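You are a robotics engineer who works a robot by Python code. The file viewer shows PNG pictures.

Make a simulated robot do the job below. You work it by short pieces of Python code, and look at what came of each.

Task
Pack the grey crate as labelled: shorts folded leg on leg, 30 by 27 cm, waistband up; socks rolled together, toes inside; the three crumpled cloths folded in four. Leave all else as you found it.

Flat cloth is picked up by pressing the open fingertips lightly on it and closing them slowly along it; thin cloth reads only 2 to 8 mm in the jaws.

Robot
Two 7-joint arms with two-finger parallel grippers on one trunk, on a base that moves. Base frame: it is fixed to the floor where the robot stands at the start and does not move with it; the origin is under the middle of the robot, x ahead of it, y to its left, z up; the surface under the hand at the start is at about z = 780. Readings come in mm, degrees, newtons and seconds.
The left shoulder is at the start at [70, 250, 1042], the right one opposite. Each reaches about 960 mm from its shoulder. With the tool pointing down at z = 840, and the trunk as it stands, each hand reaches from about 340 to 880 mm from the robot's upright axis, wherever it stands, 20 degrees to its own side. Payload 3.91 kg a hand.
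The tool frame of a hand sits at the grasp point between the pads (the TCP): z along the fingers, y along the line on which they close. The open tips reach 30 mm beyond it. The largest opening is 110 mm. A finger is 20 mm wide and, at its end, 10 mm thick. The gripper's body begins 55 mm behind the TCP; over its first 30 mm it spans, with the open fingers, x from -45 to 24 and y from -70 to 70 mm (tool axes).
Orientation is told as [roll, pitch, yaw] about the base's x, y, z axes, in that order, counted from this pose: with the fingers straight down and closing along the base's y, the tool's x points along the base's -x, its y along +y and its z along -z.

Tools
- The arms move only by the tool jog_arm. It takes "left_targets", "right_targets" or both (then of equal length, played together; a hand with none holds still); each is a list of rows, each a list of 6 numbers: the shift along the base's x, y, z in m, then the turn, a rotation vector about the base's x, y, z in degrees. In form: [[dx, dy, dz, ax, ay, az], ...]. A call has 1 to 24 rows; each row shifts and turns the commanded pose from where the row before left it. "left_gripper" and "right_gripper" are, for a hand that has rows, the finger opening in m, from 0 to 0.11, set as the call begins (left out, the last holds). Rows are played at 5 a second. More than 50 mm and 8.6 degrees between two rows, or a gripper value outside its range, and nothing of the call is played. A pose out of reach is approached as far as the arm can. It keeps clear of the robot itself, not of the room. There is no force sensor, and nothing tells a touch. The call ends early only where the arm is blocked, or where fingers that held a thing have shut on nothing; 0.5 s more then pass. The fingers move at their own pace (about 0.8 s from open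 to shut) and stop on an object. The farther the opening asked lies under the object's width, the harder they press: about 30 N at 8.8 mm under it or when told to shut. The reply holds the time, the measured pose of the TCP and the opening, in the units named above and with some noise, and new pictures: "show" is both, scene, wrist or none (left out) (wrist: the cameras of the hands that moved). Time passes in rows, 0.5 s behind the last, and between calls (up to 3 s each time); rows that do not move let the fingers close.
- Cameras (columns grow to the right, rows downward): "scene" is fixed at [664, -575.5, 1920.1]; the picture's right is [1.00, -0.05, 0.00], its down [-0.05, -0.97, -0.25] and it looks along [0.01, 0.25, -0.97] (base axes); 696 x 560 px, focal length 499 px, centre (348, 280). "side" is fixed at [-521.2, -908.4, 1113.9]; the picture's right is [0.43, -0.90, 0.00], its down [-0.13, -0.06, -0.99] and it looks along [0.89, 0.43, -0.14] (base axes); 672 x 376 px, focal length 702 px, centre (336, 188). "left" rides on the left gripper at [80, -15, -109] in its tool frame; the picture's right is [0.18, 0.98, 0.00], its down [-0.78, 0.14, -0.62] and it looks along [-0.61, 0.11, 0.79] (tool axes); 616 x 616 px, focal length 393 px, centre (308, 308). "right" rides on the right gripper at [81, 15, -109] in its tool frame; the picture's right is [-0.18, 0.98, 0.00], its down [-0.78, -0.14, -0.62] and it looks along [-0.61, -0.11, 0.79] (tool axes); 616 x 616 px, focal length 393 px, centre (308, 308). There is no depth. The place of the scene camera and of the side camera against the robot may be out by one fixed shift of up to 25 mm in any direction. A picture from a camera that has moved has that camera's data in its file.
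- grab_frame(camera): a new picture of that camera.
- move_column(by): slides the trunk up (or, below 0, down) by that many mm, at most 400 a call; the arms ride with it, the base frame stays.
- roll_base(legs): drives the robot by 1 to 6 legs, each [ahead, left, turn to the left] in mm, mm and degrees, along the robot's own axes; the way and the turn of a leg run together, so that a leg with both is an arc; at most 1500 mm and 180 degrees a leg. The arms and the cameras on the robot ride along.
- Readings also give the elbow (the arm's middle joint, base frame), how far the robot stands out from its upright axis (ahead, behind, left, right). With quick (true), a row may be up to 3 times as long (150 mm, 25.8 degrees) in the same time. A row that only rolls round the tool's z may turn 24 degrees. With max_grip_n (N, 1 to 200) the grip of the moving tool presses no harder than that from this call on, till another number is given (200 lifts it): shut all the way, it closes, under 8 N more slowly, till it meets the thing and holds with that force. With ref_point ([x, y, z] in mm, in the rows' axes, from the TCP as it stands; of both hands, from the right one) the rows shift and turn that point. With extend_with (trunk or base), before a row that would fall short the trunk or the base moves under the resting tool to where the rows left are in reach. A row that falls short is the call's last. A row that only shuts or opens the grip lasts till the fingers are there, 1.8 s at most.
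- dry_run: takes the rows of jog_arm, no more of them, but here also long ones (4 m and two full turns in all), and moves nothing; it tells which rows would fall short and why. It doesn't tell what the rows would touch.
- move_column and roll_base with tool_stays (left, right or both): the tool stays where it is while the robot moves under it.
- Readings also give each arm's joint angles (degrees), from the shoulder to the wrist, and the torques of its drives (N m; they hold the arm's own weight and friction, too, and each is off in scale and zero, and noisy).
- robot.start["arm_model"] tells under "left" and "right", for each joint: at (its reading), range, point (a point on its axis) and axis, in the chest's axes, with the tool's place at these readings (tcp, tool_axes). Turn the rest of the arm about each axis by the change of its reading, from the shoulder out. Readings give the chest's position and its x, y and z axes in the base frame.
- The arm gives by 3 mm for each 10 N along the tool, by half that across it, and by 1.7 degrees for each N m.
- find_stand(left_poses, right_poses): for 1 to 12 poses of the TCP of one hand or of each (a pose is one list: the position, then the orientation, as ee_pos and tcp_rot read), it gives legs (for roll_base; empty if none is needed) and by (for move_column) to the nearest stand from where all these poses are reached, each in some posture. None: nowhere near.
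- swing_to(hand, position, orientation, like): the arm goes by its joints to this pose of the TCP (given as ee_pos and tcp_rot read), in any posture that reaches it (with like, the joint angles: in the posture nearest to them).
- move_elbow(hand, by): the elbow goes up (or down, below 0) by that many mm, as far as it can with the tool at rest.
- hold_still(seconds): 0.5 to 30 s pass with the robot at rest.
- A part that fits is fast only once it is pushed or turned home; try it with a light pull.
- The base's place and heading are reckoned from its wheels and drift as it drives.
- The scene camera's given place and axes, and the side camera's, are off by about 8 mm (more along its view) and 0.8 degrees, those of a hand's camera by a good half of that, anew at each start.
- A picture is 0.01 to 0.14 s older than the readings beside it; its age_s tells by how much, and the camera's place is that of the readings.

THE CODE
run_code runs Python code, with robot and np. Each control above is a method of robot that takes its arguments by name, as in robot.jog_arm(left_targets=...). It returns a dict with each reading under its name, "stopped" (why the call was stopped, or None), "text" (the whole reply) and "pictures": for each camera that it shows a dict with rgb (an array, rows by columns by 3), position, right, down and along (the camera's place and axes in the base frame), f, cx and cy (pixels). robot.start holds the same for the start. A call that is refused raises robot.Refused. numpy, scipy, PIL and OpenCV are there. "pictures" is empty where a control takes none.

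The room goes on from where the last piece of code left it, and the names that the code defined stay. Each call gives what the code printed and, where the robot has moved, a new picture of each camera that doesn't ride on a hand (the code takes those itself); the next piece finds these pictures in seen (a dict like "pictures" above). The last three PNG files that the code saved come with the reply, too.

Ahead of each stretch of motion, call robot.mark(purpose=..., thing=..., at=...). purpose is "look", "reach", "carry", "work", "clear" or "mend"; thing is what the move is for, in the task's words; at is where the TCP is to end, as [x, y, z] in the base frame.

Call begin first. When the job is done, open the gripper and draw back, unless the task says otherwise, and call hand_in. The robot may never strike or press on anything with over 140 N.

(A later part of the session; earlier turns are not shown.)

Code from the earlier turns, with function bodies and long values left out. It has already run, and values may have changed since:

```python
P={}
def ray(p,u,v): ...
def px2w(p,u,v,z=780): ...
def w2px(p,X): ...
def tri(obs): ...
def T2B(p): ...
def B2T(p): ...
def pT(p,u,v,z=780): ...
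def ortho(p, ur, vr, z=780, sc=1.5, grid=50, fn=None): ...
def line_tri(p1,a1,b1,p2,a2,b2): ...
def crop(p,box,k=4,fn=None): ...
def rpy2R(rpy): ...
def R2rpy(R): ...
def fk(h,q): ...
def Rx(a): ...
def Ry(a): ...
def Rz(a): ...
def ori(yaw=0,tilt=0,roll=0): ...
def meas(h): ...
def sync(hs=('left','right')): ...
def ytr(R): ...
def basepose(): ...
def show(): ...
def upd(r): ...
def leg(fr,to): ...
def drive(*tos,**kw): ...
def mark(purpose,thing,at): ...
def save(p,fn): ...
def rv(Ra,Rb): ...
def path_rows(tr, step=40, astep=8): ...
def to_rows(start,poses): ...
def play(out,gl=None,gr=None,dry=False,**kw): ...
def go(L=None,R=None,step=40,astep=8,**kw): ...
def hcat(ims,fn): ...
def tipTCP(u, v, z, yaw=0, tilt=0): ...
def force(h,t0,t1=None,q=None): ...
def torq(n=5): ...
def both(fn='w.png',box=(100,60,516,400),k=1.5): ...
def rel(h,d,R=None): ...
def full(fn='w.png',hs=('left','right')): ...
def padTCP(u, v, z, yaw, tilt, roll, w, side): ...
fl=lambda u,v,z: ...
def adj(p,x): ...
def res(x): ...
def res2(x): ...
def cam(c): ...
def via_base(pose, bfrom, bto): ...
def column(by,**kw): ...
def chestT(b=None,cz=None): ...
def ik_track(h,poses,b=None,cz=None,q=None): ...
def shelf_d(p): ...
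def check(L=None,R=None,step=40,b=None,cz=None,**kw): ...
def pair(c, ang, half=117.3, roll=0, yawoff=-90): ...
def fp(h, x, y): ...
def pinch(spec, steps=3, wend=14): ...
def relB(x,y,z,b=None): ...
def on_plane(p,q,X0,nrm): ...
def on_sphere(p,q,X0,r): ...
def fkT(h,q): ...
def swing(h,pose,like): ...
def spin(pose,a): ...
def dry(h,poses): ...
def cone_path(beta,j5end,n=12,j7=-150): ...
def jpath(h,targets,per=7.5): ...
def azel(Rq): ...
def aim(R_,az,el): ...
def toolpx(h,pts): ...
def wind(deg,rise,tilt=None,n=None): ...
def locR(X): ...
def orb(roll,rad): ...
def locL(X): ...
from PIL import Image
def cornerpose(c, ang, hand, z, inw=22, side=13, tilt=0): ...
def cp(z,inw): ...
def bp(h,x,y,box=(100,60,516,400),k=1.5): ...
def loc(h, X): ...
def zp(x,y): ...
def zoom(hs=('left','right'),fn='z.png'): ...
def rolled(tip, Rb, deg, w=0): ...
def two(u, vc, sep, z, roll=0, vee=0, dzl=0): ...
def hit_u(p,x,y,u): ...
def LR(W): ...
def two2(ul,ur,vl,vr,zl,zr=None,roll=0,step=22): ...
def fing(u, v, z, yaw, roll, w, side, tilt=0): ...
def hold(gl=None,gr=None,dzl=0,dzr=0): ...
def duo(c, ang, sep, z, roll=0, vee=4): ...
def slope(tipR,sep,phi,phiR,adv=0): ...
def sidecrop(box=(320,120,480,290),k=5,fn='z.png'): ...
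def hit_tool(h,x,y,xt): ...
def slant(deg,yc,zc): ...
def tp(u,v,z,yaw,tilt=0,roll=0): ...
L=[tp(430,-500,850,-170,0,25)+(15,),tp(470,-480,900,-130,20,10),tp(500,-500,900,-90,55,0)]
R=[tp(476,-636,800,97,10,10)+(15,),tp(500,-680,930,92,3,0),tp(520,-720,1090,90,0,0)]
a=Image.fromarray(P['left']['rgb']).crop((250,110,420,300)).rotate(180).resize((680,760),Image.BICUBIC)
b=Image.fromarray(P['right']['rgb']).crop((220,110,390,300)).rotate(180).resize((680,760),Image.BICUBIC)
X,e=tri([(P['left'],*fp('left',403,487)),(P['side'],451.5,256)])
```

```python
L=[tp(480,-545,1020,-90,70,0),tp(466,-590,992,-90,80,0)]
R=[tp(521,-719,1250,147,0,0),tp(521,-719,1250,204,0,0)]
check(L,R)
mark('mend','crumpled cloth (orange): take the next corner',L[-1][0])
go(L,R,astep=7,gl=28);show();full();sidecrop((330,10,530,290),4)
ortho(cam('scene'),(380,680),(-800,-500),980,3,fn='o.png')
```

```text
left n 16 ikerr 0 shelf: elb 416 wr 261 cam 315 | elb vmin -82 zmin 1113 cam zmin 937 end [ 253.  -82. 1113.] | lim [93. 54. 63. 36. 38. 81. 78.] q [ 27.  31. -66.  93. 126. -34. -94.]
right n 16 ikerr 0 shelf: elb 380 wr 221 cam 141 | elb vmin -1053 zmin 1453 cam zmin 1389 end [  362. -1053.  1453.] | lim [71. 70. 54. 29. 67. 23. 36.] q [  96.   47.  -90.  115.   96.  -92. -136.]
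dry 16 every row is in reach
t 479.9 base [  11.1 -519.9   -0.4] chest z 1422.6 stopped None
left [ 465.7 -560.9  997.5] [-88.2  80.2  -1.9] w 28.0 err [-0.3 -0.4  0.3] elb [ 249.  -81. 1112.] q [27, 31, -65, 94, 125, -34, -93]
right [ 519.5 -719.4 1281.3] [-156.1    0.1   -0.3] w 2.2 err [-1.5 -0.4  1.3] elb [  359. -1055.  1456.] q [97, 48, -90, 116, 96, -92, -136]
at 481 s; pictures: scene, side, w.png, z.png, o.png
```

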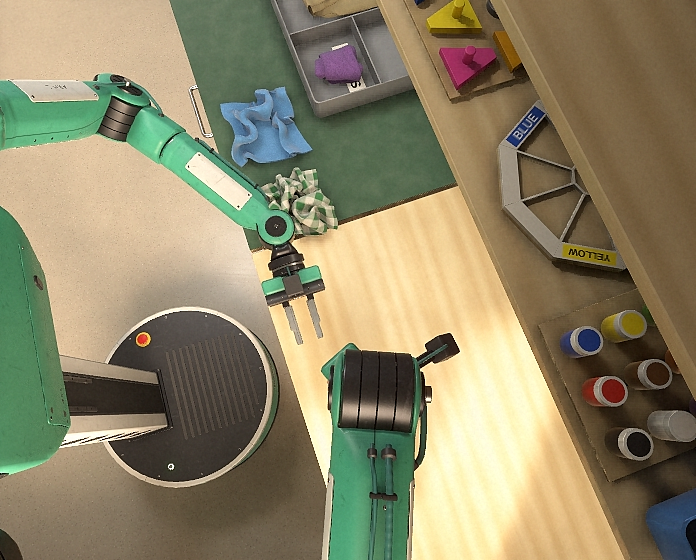

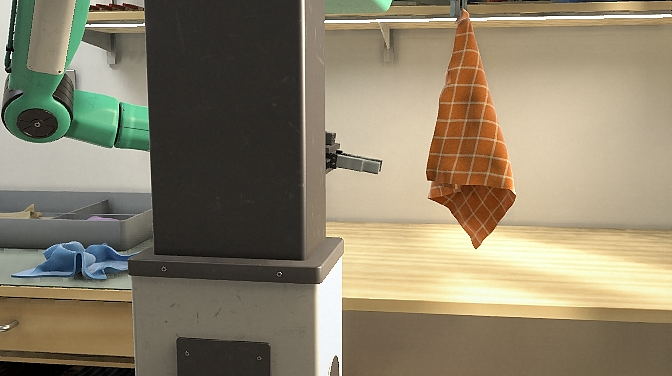

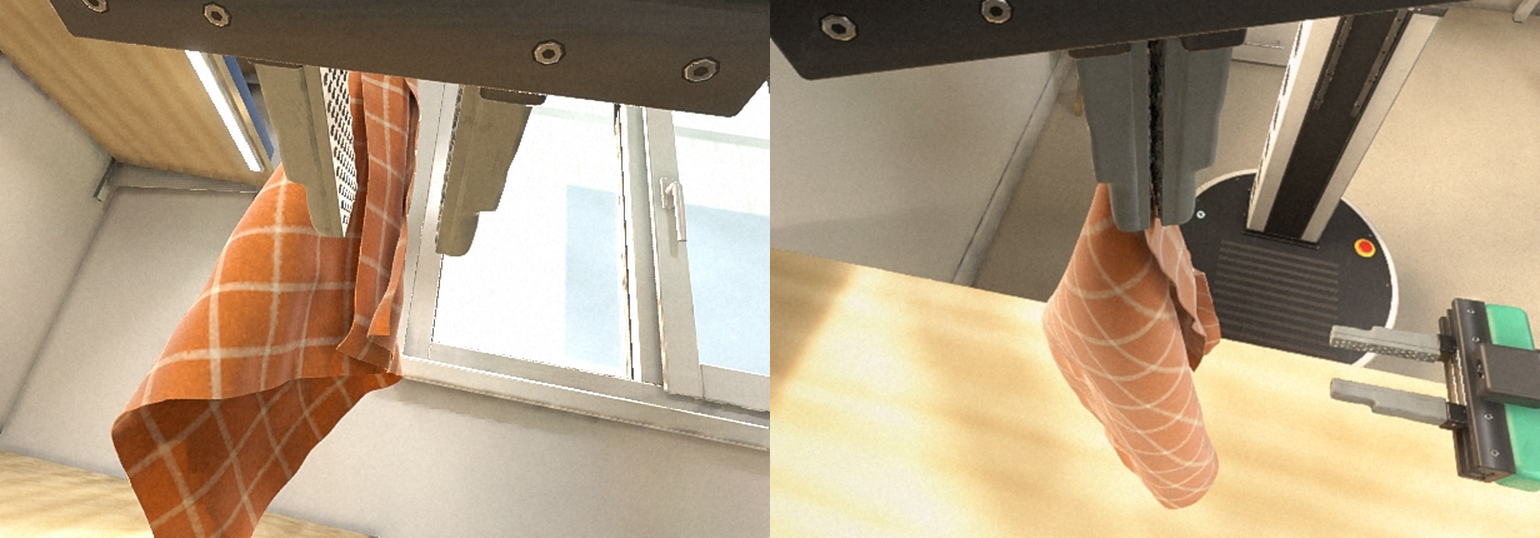

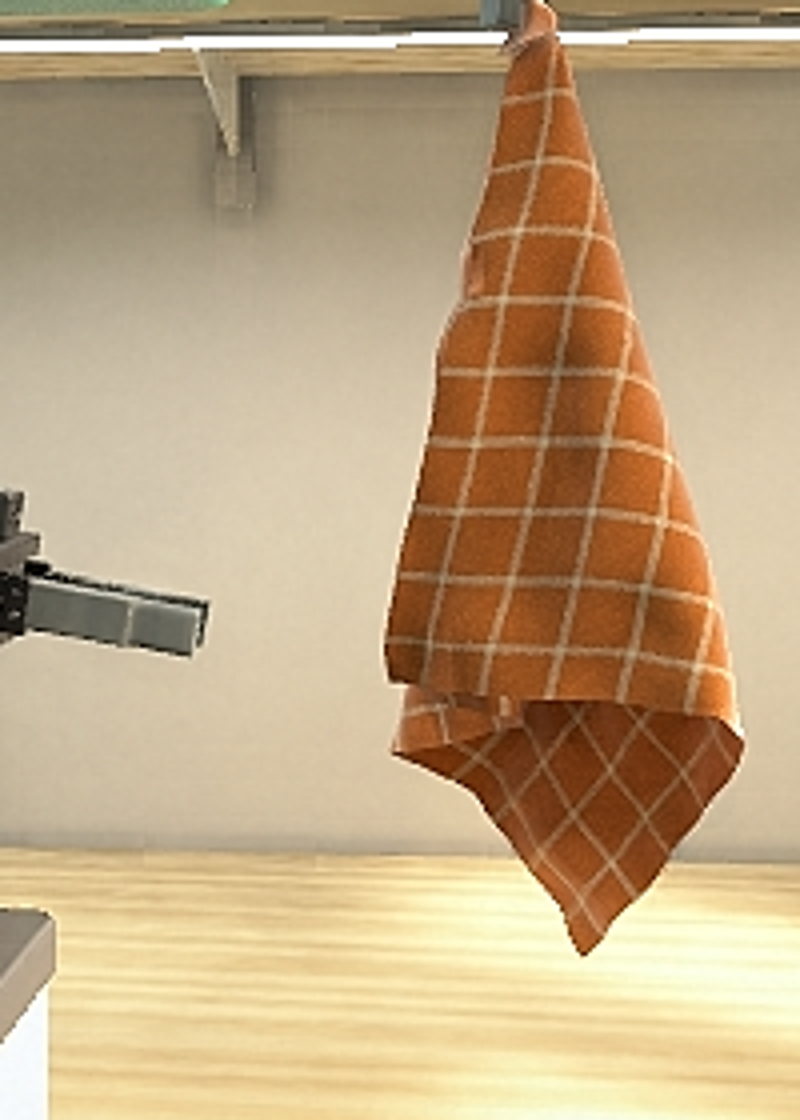

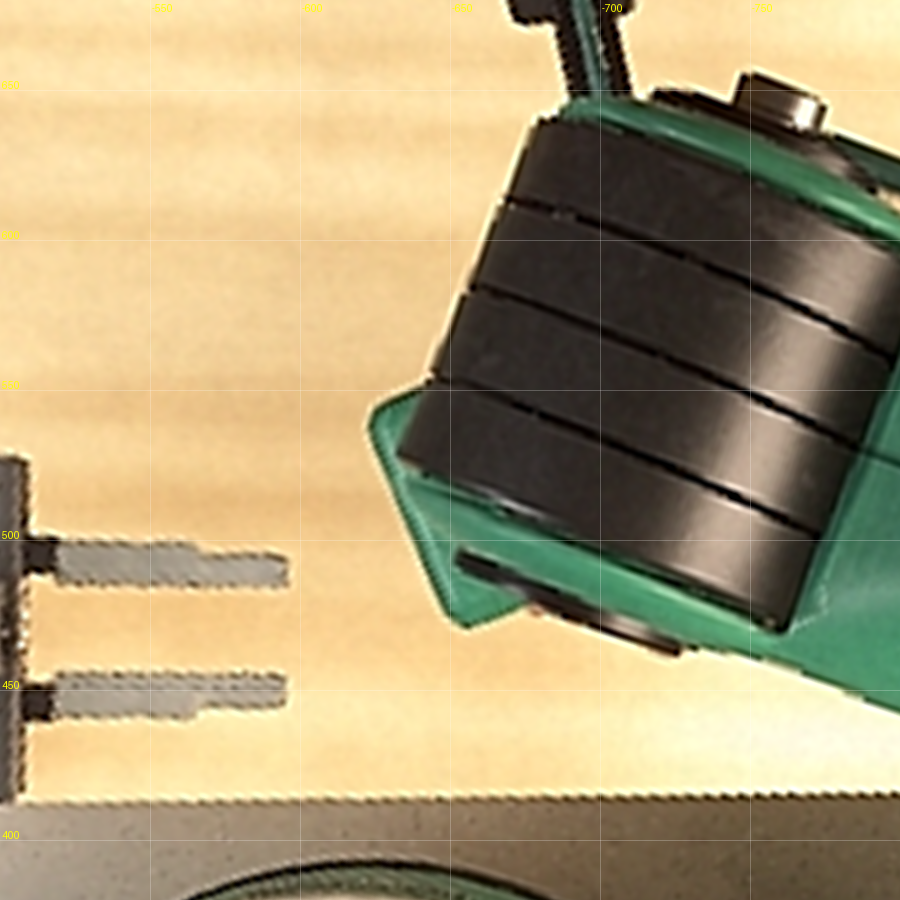

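```python
show()
full('w.png')
sidecrop((360,40,500,290),4,'z.png')
Image.fromarray(cam('scene')['rgb']).resize((1044,840),Image.LANCZOS).save('s.png')
```

```text
t 479.9 base [  11.1 -519.9   -0.4] chest z 1422.6 stopped None
left [ 465.7 -560.9  997.5] [-88.2  80.2  -1.9] w 28.0 err [-0.3 -0.4  0.3] elb [ 249.  -81. 1112.] q [27, 31, -65, 94, 125, -34, -93]
right [ 519.5 -719.4 1281.3] [-156.1    0.1   -0.3] w 2.2 err [-1.5 -0.4  1.3] elb [  359. -1055.  1456.] q [97, 48, -90, 116, 96, -92, -136]
at 481 s; pictures: w.png, z.png, s.png
```

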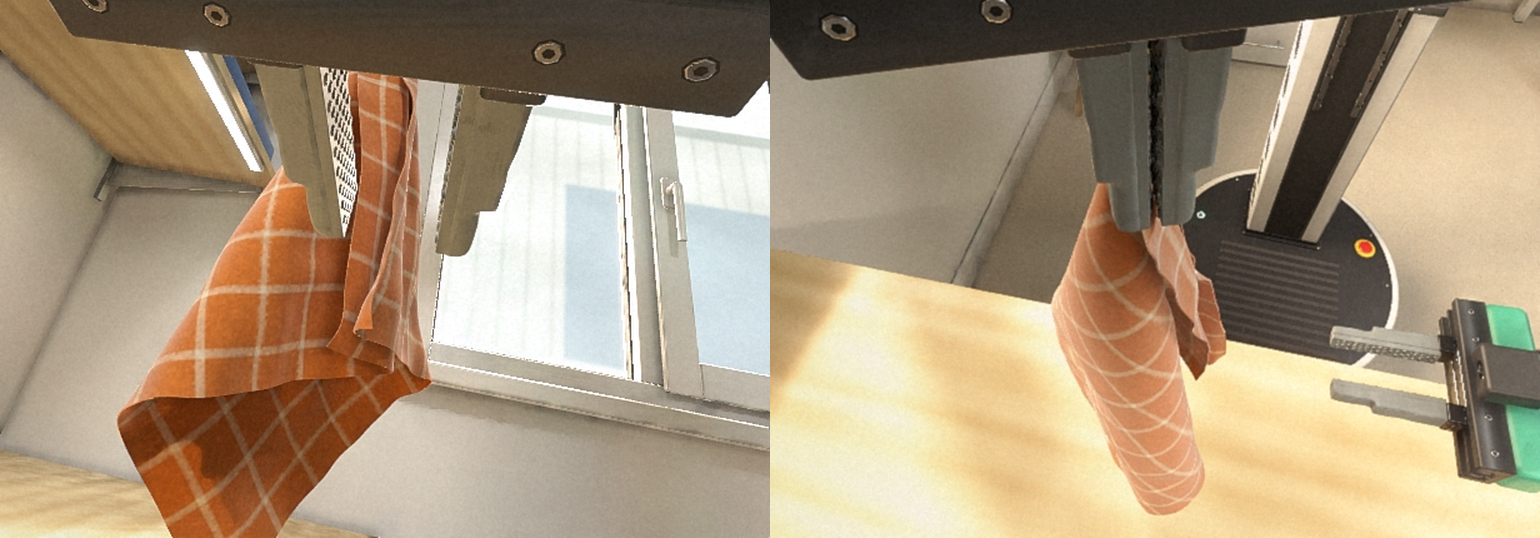

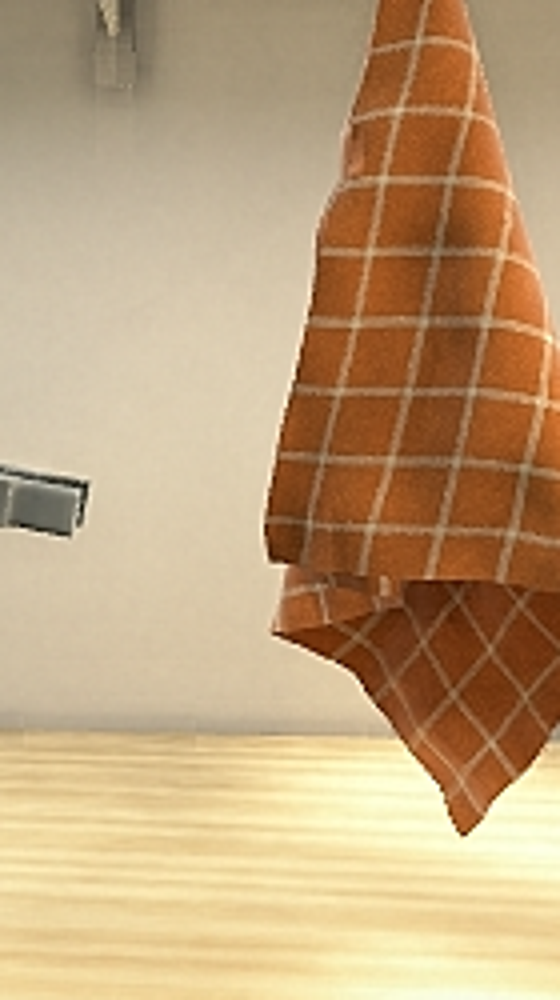

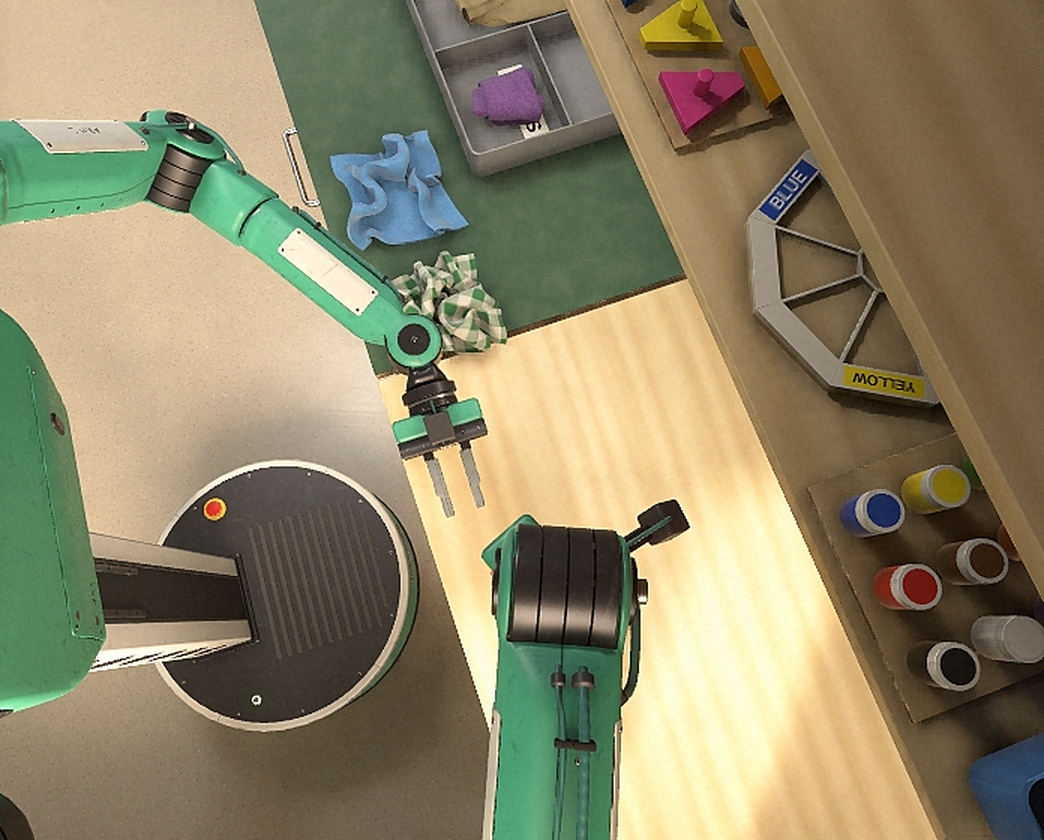

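```python
I=Image.fromarray(P['left']['rgb']).crop((250,90,390,290)).rotate(180).resize((700,1000),Image.BICUBIC)
J=Image.fromarray(P['right']['rgb']).crop((230,100,330,280)).rotate(180).resize((555,1000),Image.BICUBIC)
hcat([I,J],'z.png')
# triangulate
for nm,lp,sp,rp in (('C2',(372,330),(427,180.5),None),('C2b',(355,333),(427,180.5),None),('C4',(329,347),(428,198),None),('fold',(431,380),(428,198),None)):
    X,r=tri([(P['left'],*fp('left',*lp)),(P['side'],*sp)])
    print(nm,B2T(X).round(1),r)
for rp in ((1226,352),(1198,379),(1210,280)):
  for lp in ((372,330),(355,333),(329,347),(431,380)):
    X,r=tri([(P['left'],*fp('left',*lp)),(P['right'],*fp('right',*rp))])
    print(rp,lp,B2T(X).round(1),r)
```

```text
C2 [ 473.5 -679.   969.1] [array([-0. ,  0.2]), array([0., 0.])]
C2b [ 481.1 -678.9  967.2] [array([-0.1,  1.8]), array([0.1, 0.5])]
C4 [ 489.7 -679.5  947.2] [array([  1.4, -21.3]), array([-0.6, -6.3])]
fold [ 442.8 -681.4  948.2] [array([-0.1, -9.8]), array([-0.1, -2.9])]
(1226, 352) (372, 330) [ 472.5 -669.   967.7] [array([-0.3,  0.1]), array([ 0. , -0.2])]
(1226, 352) (355, 333) [ 476.  -668.7  966.1] [array([-7.2,  0.9]), array([ 0.4, -4.1])]
(1226, 352) (329, 347) [ 480.1 -667.5  959.9] [array([-18.1,   2. ]), array([  0.5, -10.2])]
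(1226, 352) (431, 380) [ 454.8 -666.7  948.7] [array([20.9, -3. ]), array([-2.4, 10.4])]
(1198, 379) (372, 330) [ 485.9 -688.3  967.4] [array([20. , -1.3]), array([-1.8, 12.7])]
(1198, 379) (355, 333) [ 489.7 -688.4  965.6] [array([13.2, -0.7]), array([-0.9,  8.4])]
(1198, 379) (329, 347) [ 494.4 -687.8  958.6] [array([ 2.8, -0.1]), array([-0.1,  1.7])]
(1198, 379) (431, 380) [ 467.6 -685.6  947.2] [array([43.8, -3.4]), array([-5.8, 24.1])]
(1210, 280) (372, 330) [ 449.6 -692.5  982.1] [array([-43. ,  11.3]), array([  4.5, -26.3])]
(1210, 280) (355, 333) [ 453.5 -691.4  980.6] [array([-50. ,  12.9]), array([  4.2, -30.6])]
(1210, 280) (329, 347) [ 457.8 -689.   974.4] [array([-62.4,  15.6]), array([  3.2, -37.2])]
(1210, 280) (431, 380) [ 428.  -693.7  960.8] [array([-26.8,   7.6]), array([  3.8, -14.5])]
at 481 s; pictures: z.png
```

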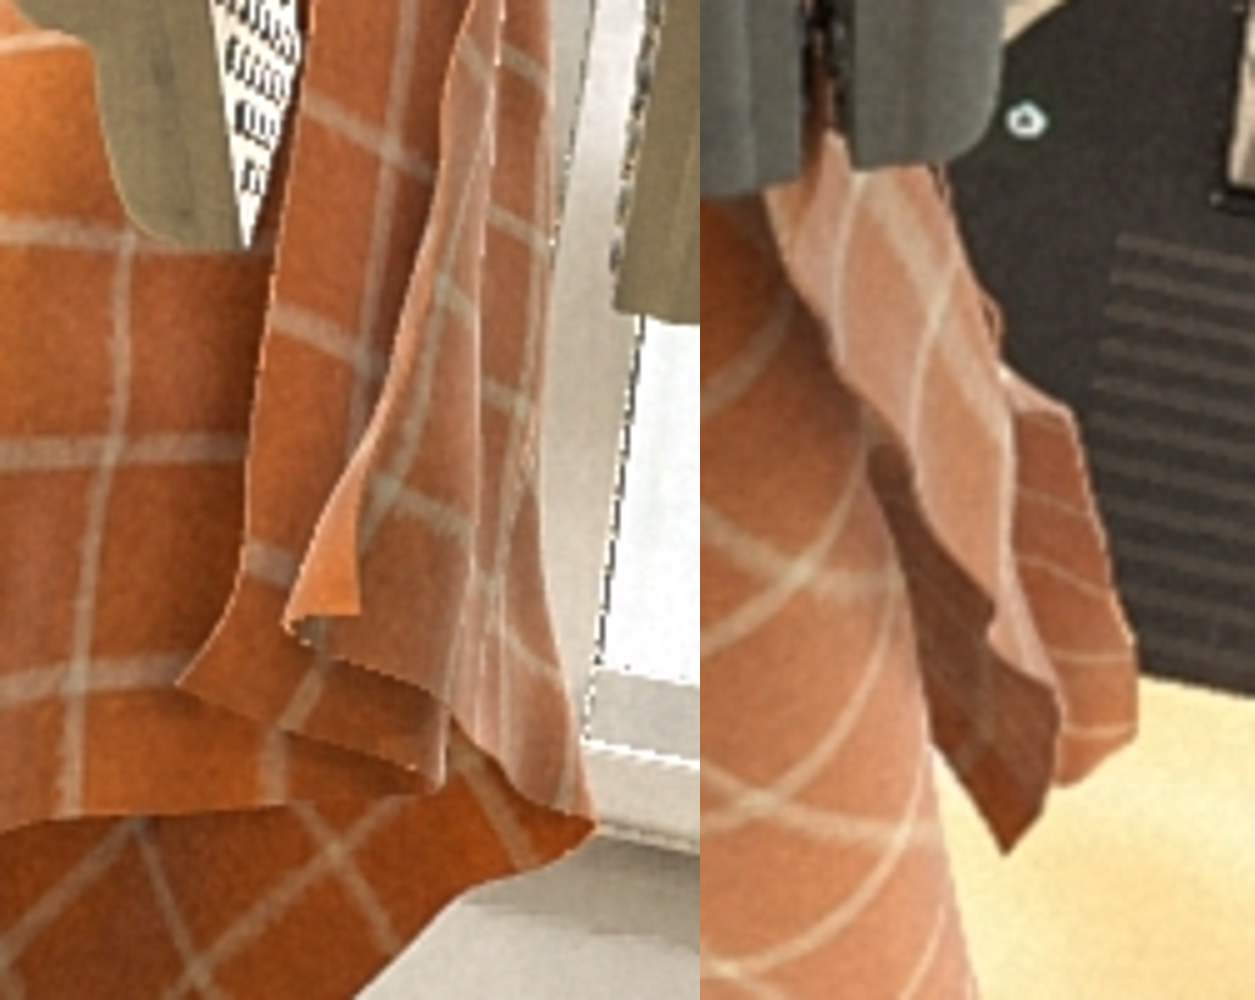

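```python
mark('reach','orange cloth',(470,-655,989))
go([tp(470,-650,986,-90,80,0),tp(470,-685,984,-90,80,0)+(18,)],None,step=30)
show()
I=Image.fromarray(cam('left')['rgb']).crop((230,120,400,300)).rotate(180).resize((850,900),Image.BICUBIC)
J=Image.fromarray(cam('right')['rgb']).crop((200,80,330,230)).rotate(180).resize((780,900),Image.BICUBIC)
hcat([I,J],'w.png')
sidecrop((380,130,480,230),7,'z.png')
```

```text
t 482.6 base [  11.1 -519.9   -0.4] chest z 1422.7 stopped None
left [ 470.2 -655.9  989.6] [-88.7  80.2  -1.4] w 28.0 err [ 0.2 -0.5  0.4] elb [ 283. -155. 1096.] q [30, 20, -70, 86, 121, -28, -90]
right [ 519.2 -719.6 1281.2] [-156.2    0.1   -0.3] w 2.2 err [-1.8 -0.6  1.2] elb [  359. -1055.  1456.] q [97, 48, -90, 116, 96, -92, -136]
at 483 s; pictures: scene, side, w.png, z.png
```

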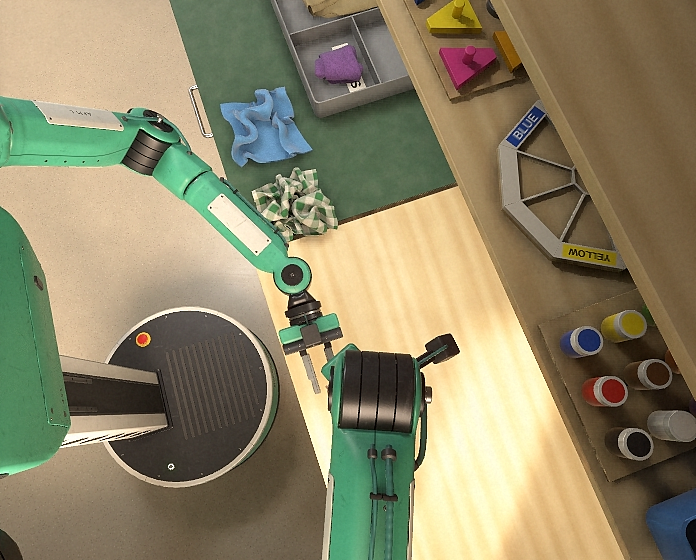

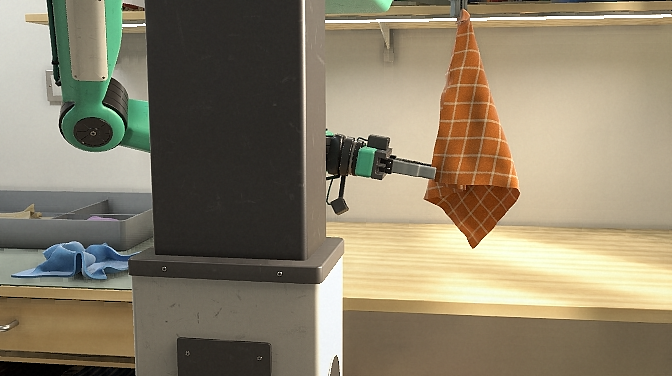

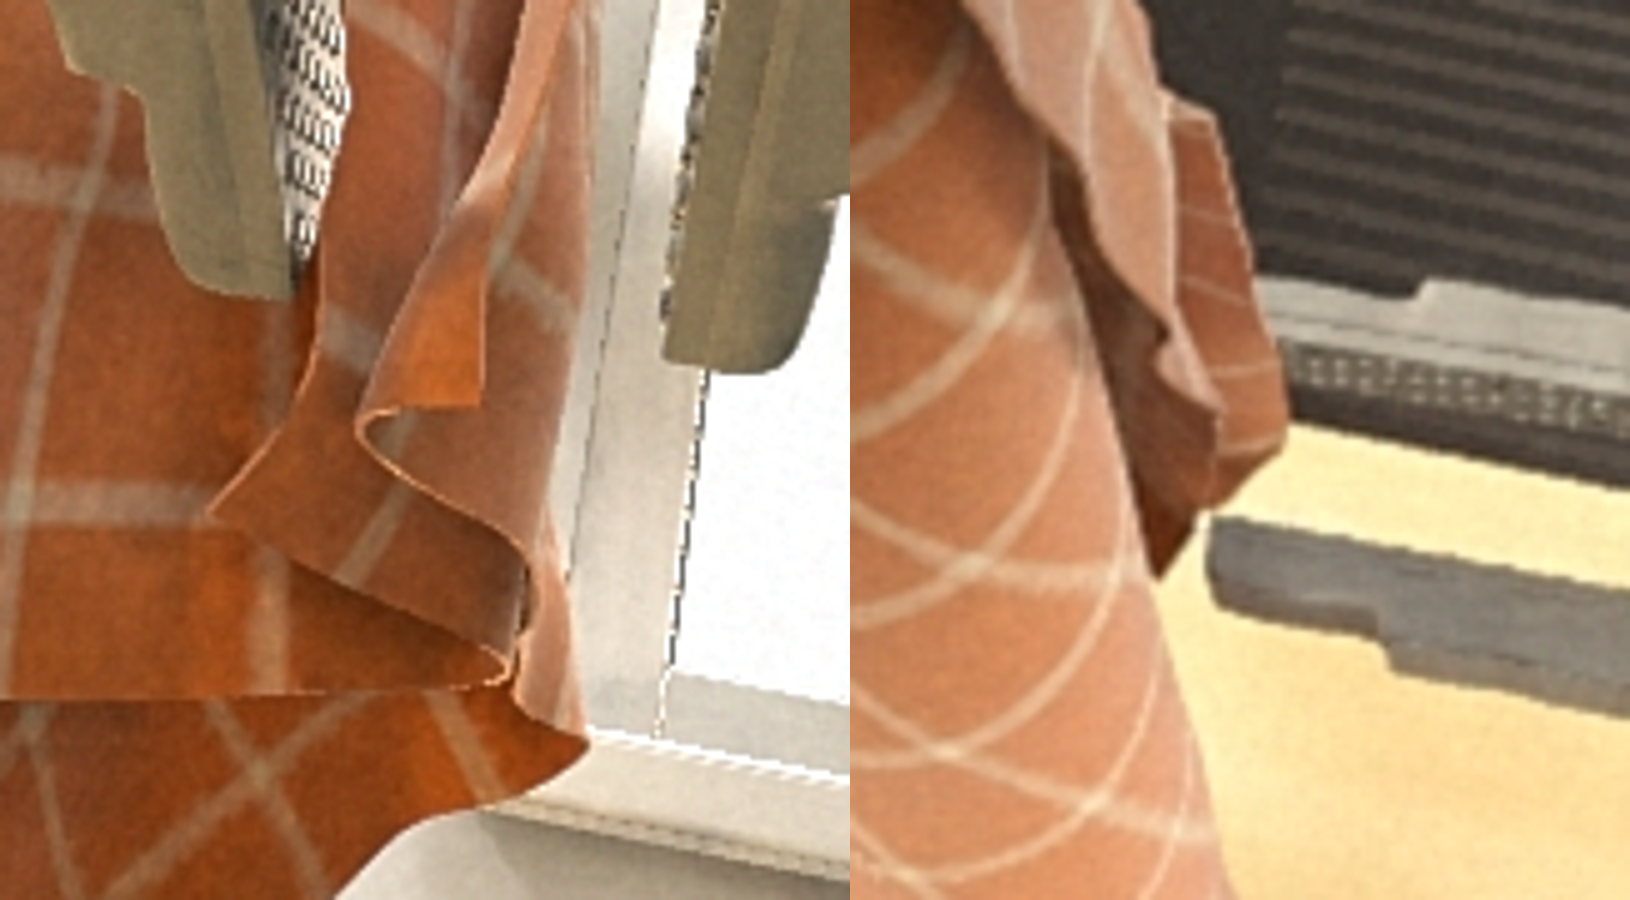

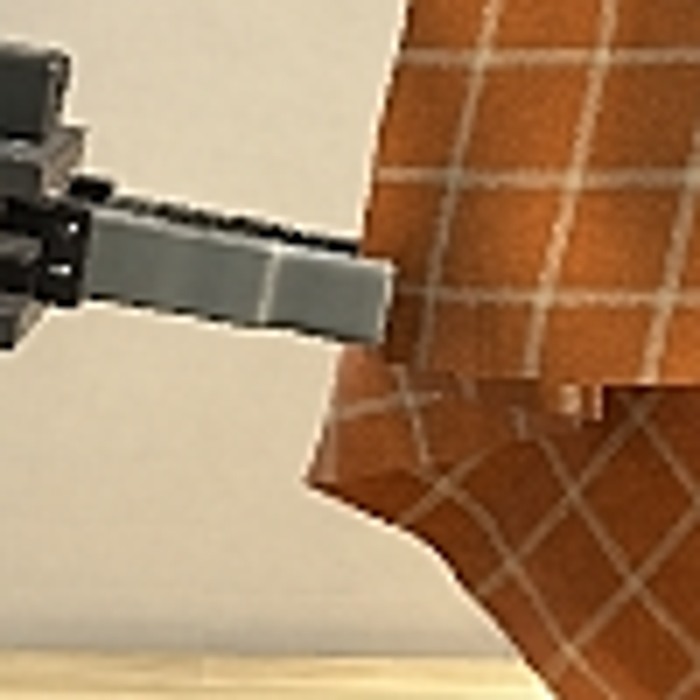

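```python
go([tp(469,-693,982,-90,80,0)],None,gl=18)
hold(gl=0)
show()
I=Image.fromarray(cam('left')['rgb']).crop((230,120,400,300)).rotate(180).resize((850,900),Image.BICUBIC)
J=Image.fromarray(cam('right')['rgb']).crop((200,80,330,230)).rotate(180).resize((780,900),Image.BICUBIC)
hcat([I,J],'w.png')
print(check([tp(500,-600,1010,-90,55,0),tp(530,-480,1060,-90,25,0),two(540,-540,296,1110,0,4)[0]],[tp(525,-715,1215,170,0),tp(532,-700,1160,125,2),two(540,-540,296,1110,0,4)[1]]))
```

```text
t 485.9 base [  11.1 -519.9   -0.4] chest z 1422.5 stopped None
left [ 469.6 -663.7  987.1] [-88.   80.1  -2.1] w 1.8 err [ 0.6 -0.2 -0.1] elb [ 283. -161. 1094.] q [30, 19, -70, 86, 120, -28, -90]
right [ 519.3 -719.8 1281.1] [-156.2    0.2   -0.3] w 2.2 err [-1.7 -0.8  1.1] elb [  359. -1055.  1456.] q [97, 48, -90, 116, 96, -92, -136]
left n 16 ikerr 0 shelf: elb 319 wr 202 cam 203 | elb vmin -139 zmin 1122 cam zmin 946 end [ 418.  -54. 1465.] | lim [72. 45. 32. 35. 48. 50. 91.] q [  98.   36. -115.  109.   91.  -65.  -18.]
right n 16 ikerr 0 shelf: elb 362 wr 202 cam 138 | elb vmin -1053 zmin 1389 cam zmin 1243 end [  380. -1033.  1389.] | lim [74. 66. 50. 29. 69. 24. 42.] q [ 84.  43. -97. 110.  84. -78. -23.]
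dry 16 every row is in reach
{'stopped': None, 'text': 'every row is in reach', 'every row is in reach': '', 'pictures': {}}
at 486 s; pictures: scene, side, w.png
```

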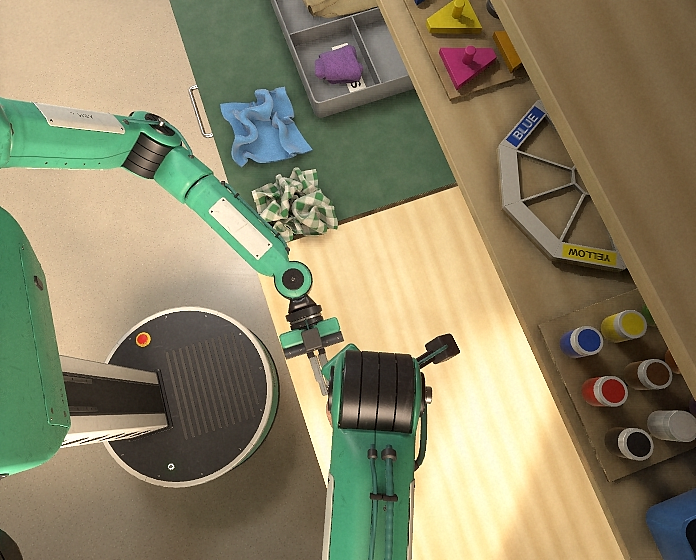

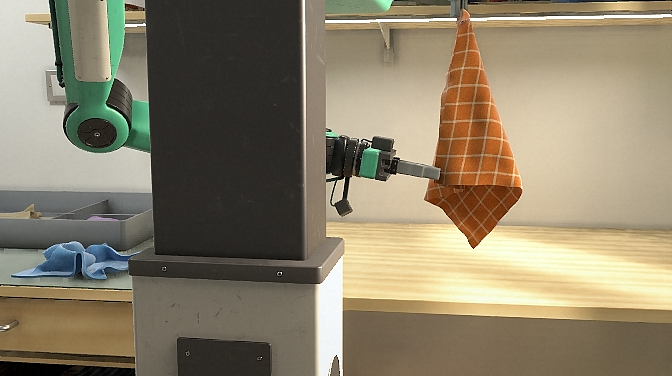

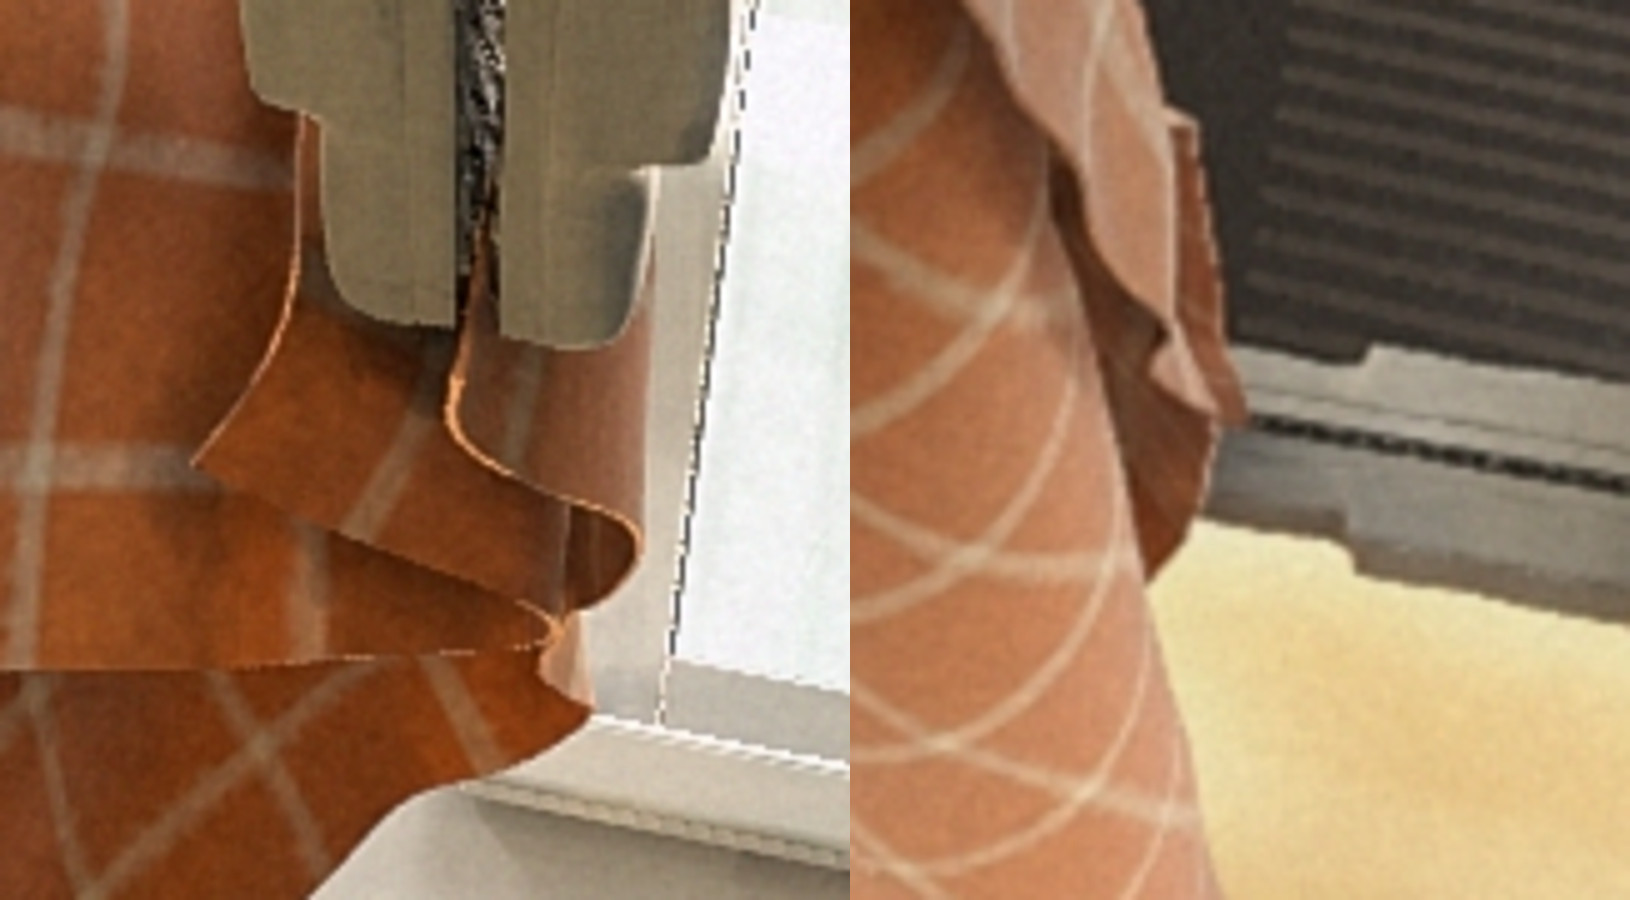

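```python
mark('carry','orange cloth',(540,-540,1150))
Lw=[tp(500,-610,1040,-90,55,0),tp(530,-490,1112,-90,25,0),two(540,-540,284,1120,0,4)[0]]
Rw=[tp(525,-715,1240,170,0),tp(532,-700,1190,125,2),two(540,-540,284,1120,0,4)[1]]
go(Lw,Rw,step=32)
show()
full('w.png')
sidecrop((300,40,520,290),4,'z.png')
```

```text
t 490.2 base [  11.1 -519.9   -0.4] chest z 1422.8 stopped None
left [ 540.5 -396.3 1149.7] [-89.8   4.    0.1] w 1.8 err [ 0.5 -0.4 -0.2] elb [ 419.  -64. 1490.] q [103, 34, -119, 110, 94, -62, -17]
right [ 538.7 -684.4 1151.2] [90.2  4.   0.2] w 2.1 err [-1.3 -0.3  1.3] elb [  381. -1031.  1397.] q [86, 43, -97, 112, 85, -78, -22]
at 492 s; pictures: scene, side, w.png, z.png
```

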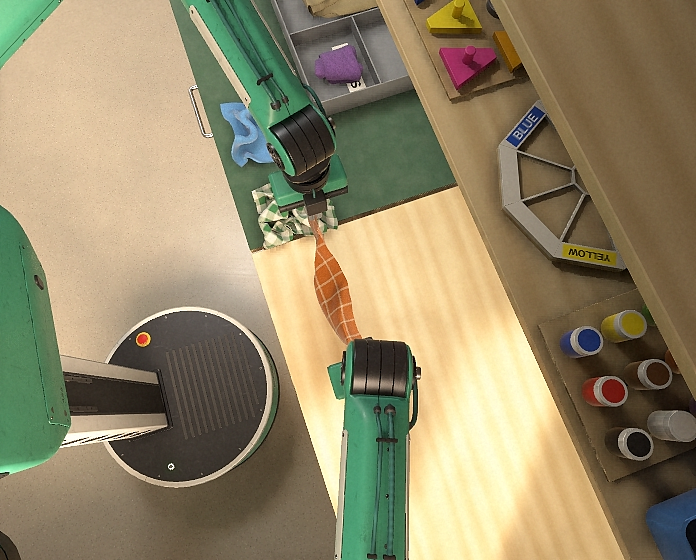

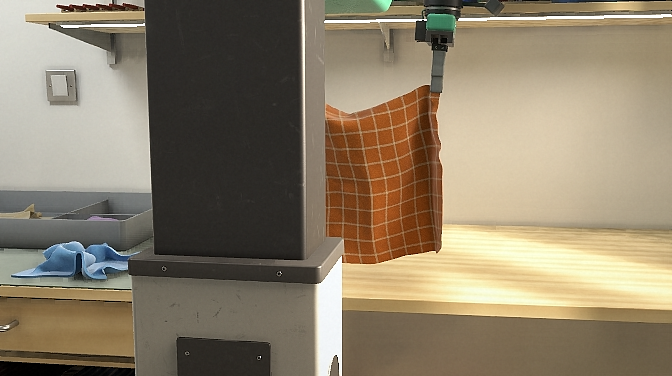

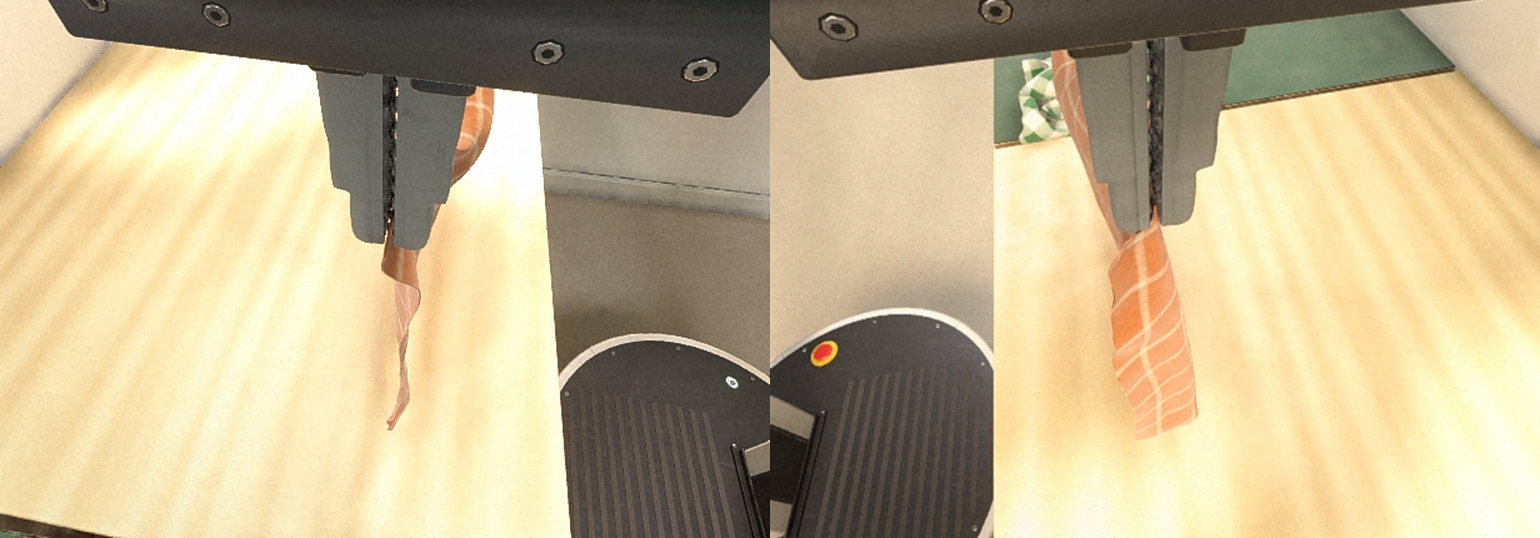

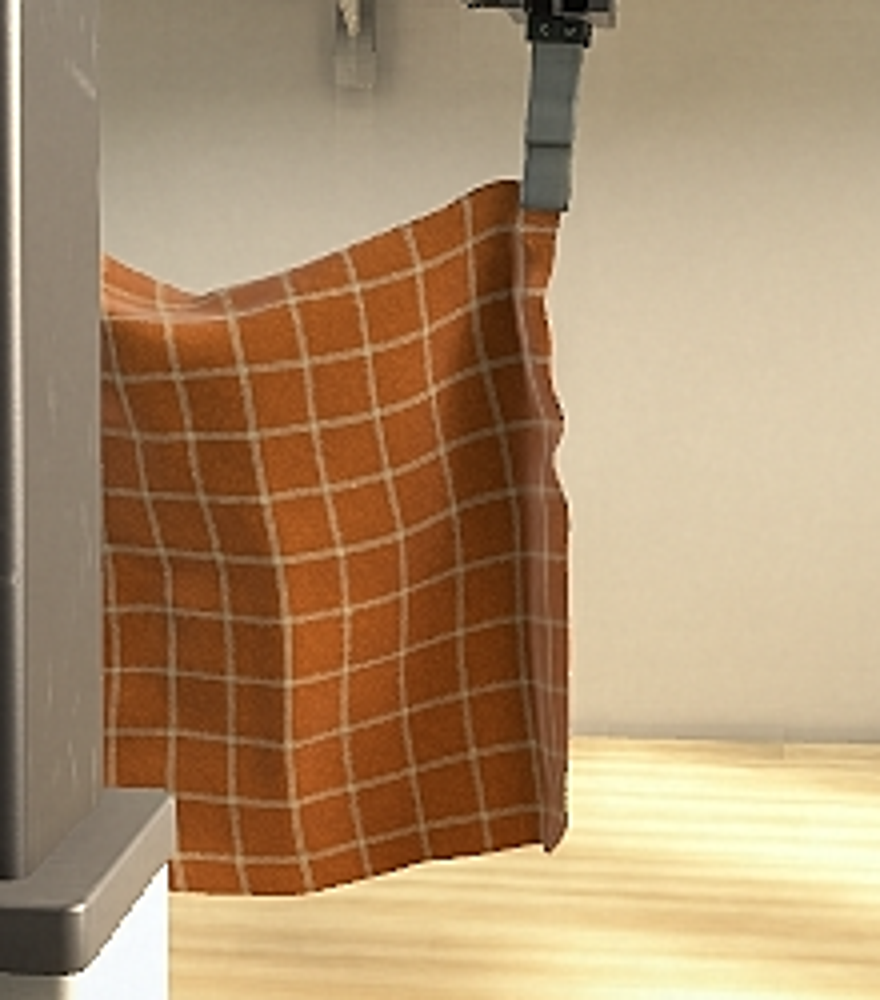

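```python
mark('carry','orange cloth',(374,-540,1085))
r=column(-160,tool_stays='both');print(r['stopped'])
W=[two(450,-540,296,1125,0,4),two(385,-540,299,1110,0,4),two(374,-540,300,1058,0,4)]
check(*LR(W))
go(*LR(W),step=35)
show()
full('w.png')
sidecrop((300,70,520,330),4,'z.png')
```

```text
None
left n 7 ikerr 0 shelf: elb 365 wr 232 cam 232 | elb vmin -41 zmin 1398 cam zmin 1191 end [ 369.  -24. 1398.] | lim [ 49.  61.  32.   5.  54.  40. 154.] q [ 117.   41. -115.  139.   98.  -67.    2.]
right n 7 ikerr 0 shelf: elb 371 wr 233 cam 233 | elb vmin -1074 zmin 1285 cam zmin 1191 end [  339. -1074.  1285.] | lim [ 70.  68.  55.   4.  62.  25. 153.] q [ 95.  52. -92. 140.  93. -85.  -2.]
dry 7 every row is in reach
t 497.1 base [  11.1 -519.9   -0.4] chest z 1262.7 stopped None
left [ 375.  -388.1 1088. ] [-90.3   4.1  -0.2] w 1.8 err [ 1.  -0.2  0.1] elb [ 369.  -22. 1395.] q [116, 41, -114, 139, 98, -67, 2]
right [ 374.9 -693.4 1087.6] [90.2  4.  -0.1] w 2.1 err [ 0.9 -1.3 -0.3] elb [  337. -1075.  1282.] q [94, 52, -91, 141, 93, -85, -2]
at 498 s; pictures: scene, side, w.png, z.png
```

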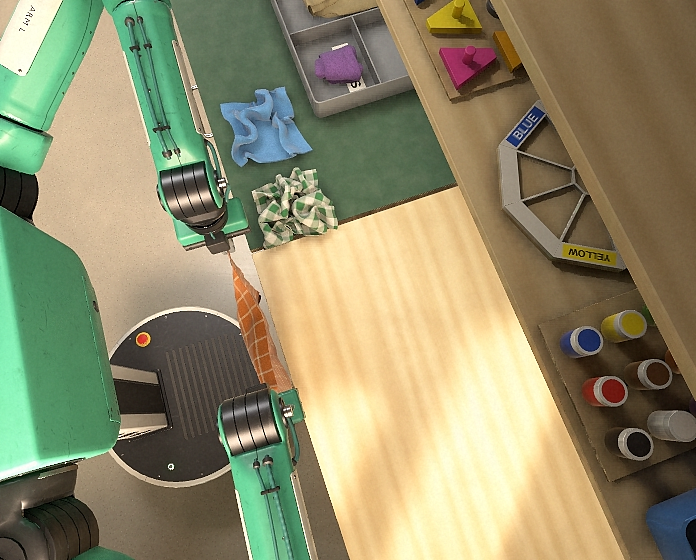

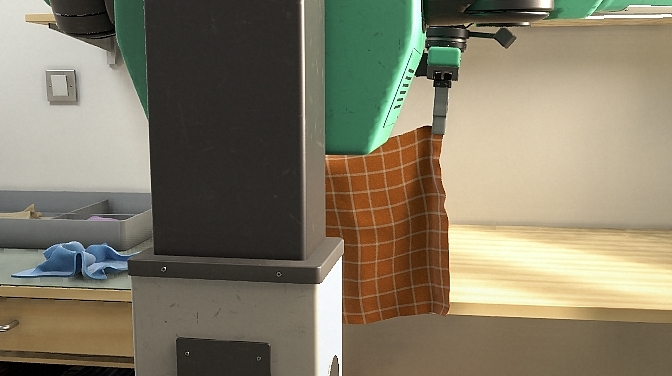

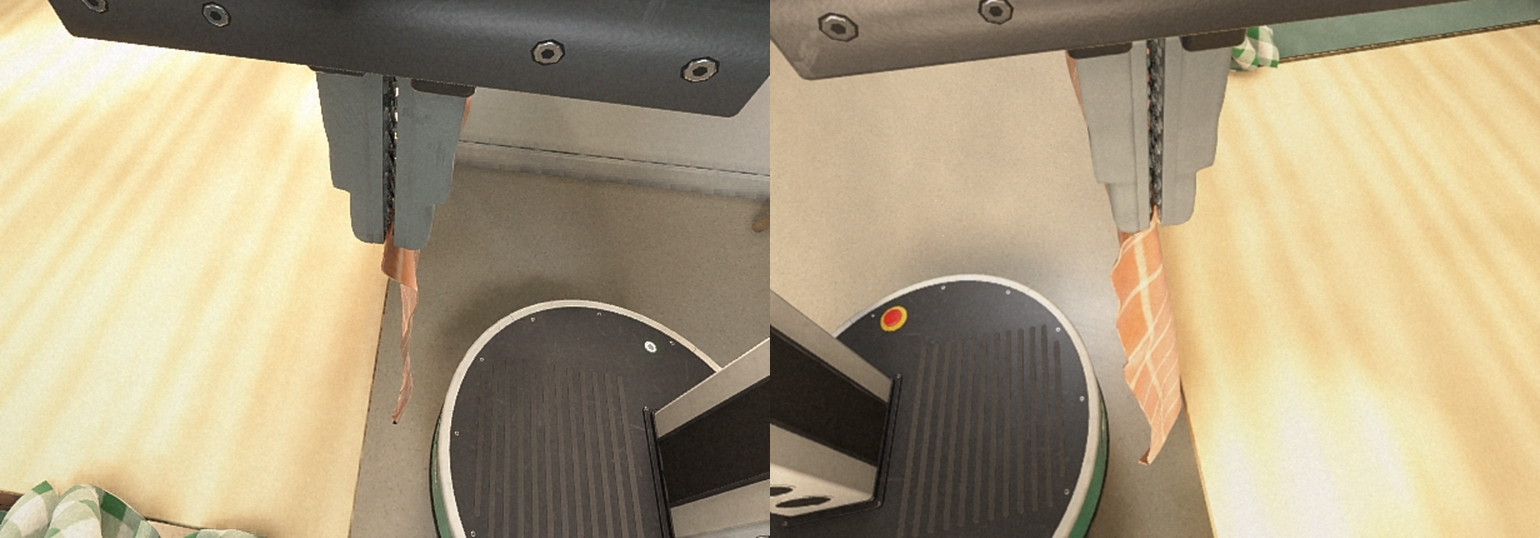

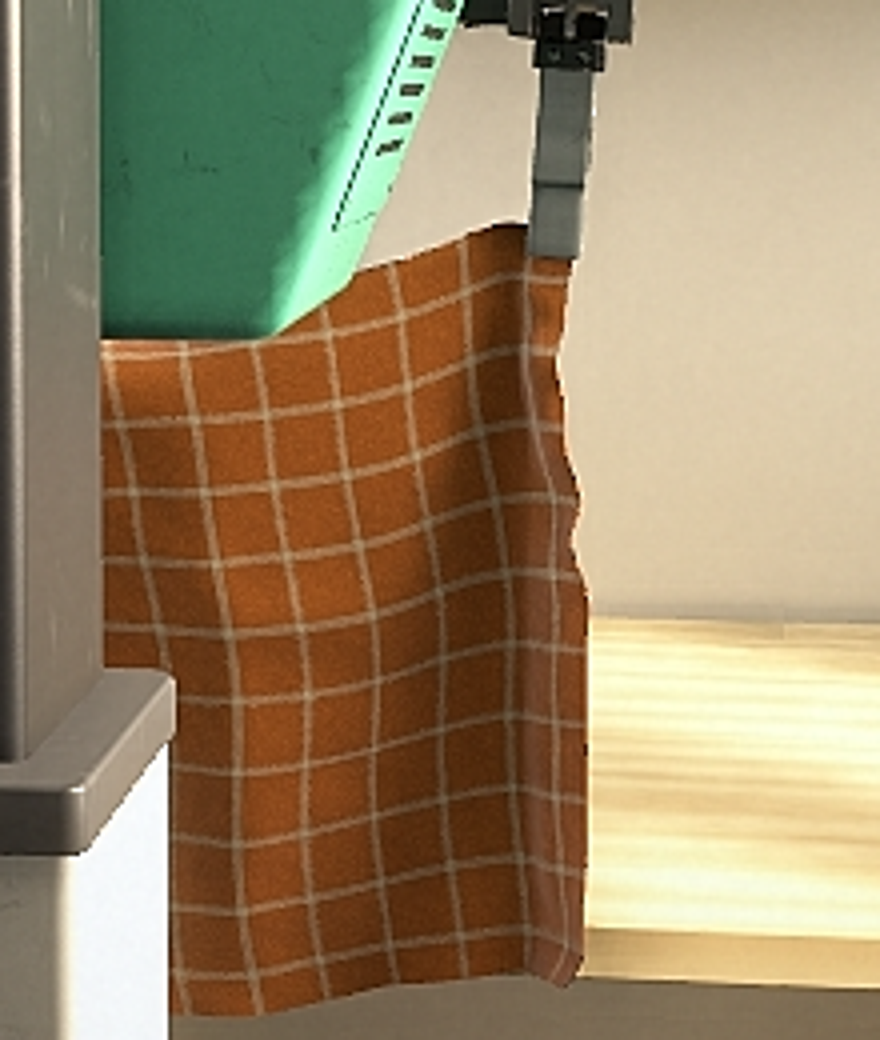

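```python
mark('work','orange cloth',(765,-540,820))
W=[two(430,-540,307,1050,0,4),two(520,-540,309,1005,-8,4),two(640,-540,309,895,-20,4)]
check(*LR(W))
go(*LR(W),step=28)
show()
full('w.png')
sidecrop((300,120,520,330),4,'z.png')
```

```text
left n 10 ikerr 0 shelf: elb 280 wr 145 cam 224 | elb vmin -143 zmin 1249 cam zmin 1020 end [ 462. -143. 1249.] | lim [ 55.  45.  30.   9.  47.  37. 123.] q [  89.   22. -115.   68.  117.  -78.  -49.]
right n 10 ikerr 0 shelf: elb 313 wr 145 cam 224 | elb vmin -1073 zmin 1193 cam zmin 1020 end [ 437. -937. 1193.] | lim [ 77.  50.  50.   8.  62.  27. 123.] q [ 79.  27. -97.  69. 102. -88. -49.]
dry 10 every row is in reach
t 502.1 base [  11.1 -519.9   -0.4] chest z 1262.5 stopped None
left [ 649.5 -383.5  922.9] [-88.8   4.  -20. ] w 1.8 err [-0.7 -0.1 -0.2] elb [ 460. -137. 1250.] q [89, 22, -115, 70, 116, -78, -49]
right [ 649.7 -697.   923.3] [89.   3.9 19.8] w 2.1 err [-0.5 -0.5  0.2] elb [ 434. -943. 1194.] q [79, 28, -96, 71, 101, -88, -48]
at 503 s; pictures: scene, side, w.png, z.png
```

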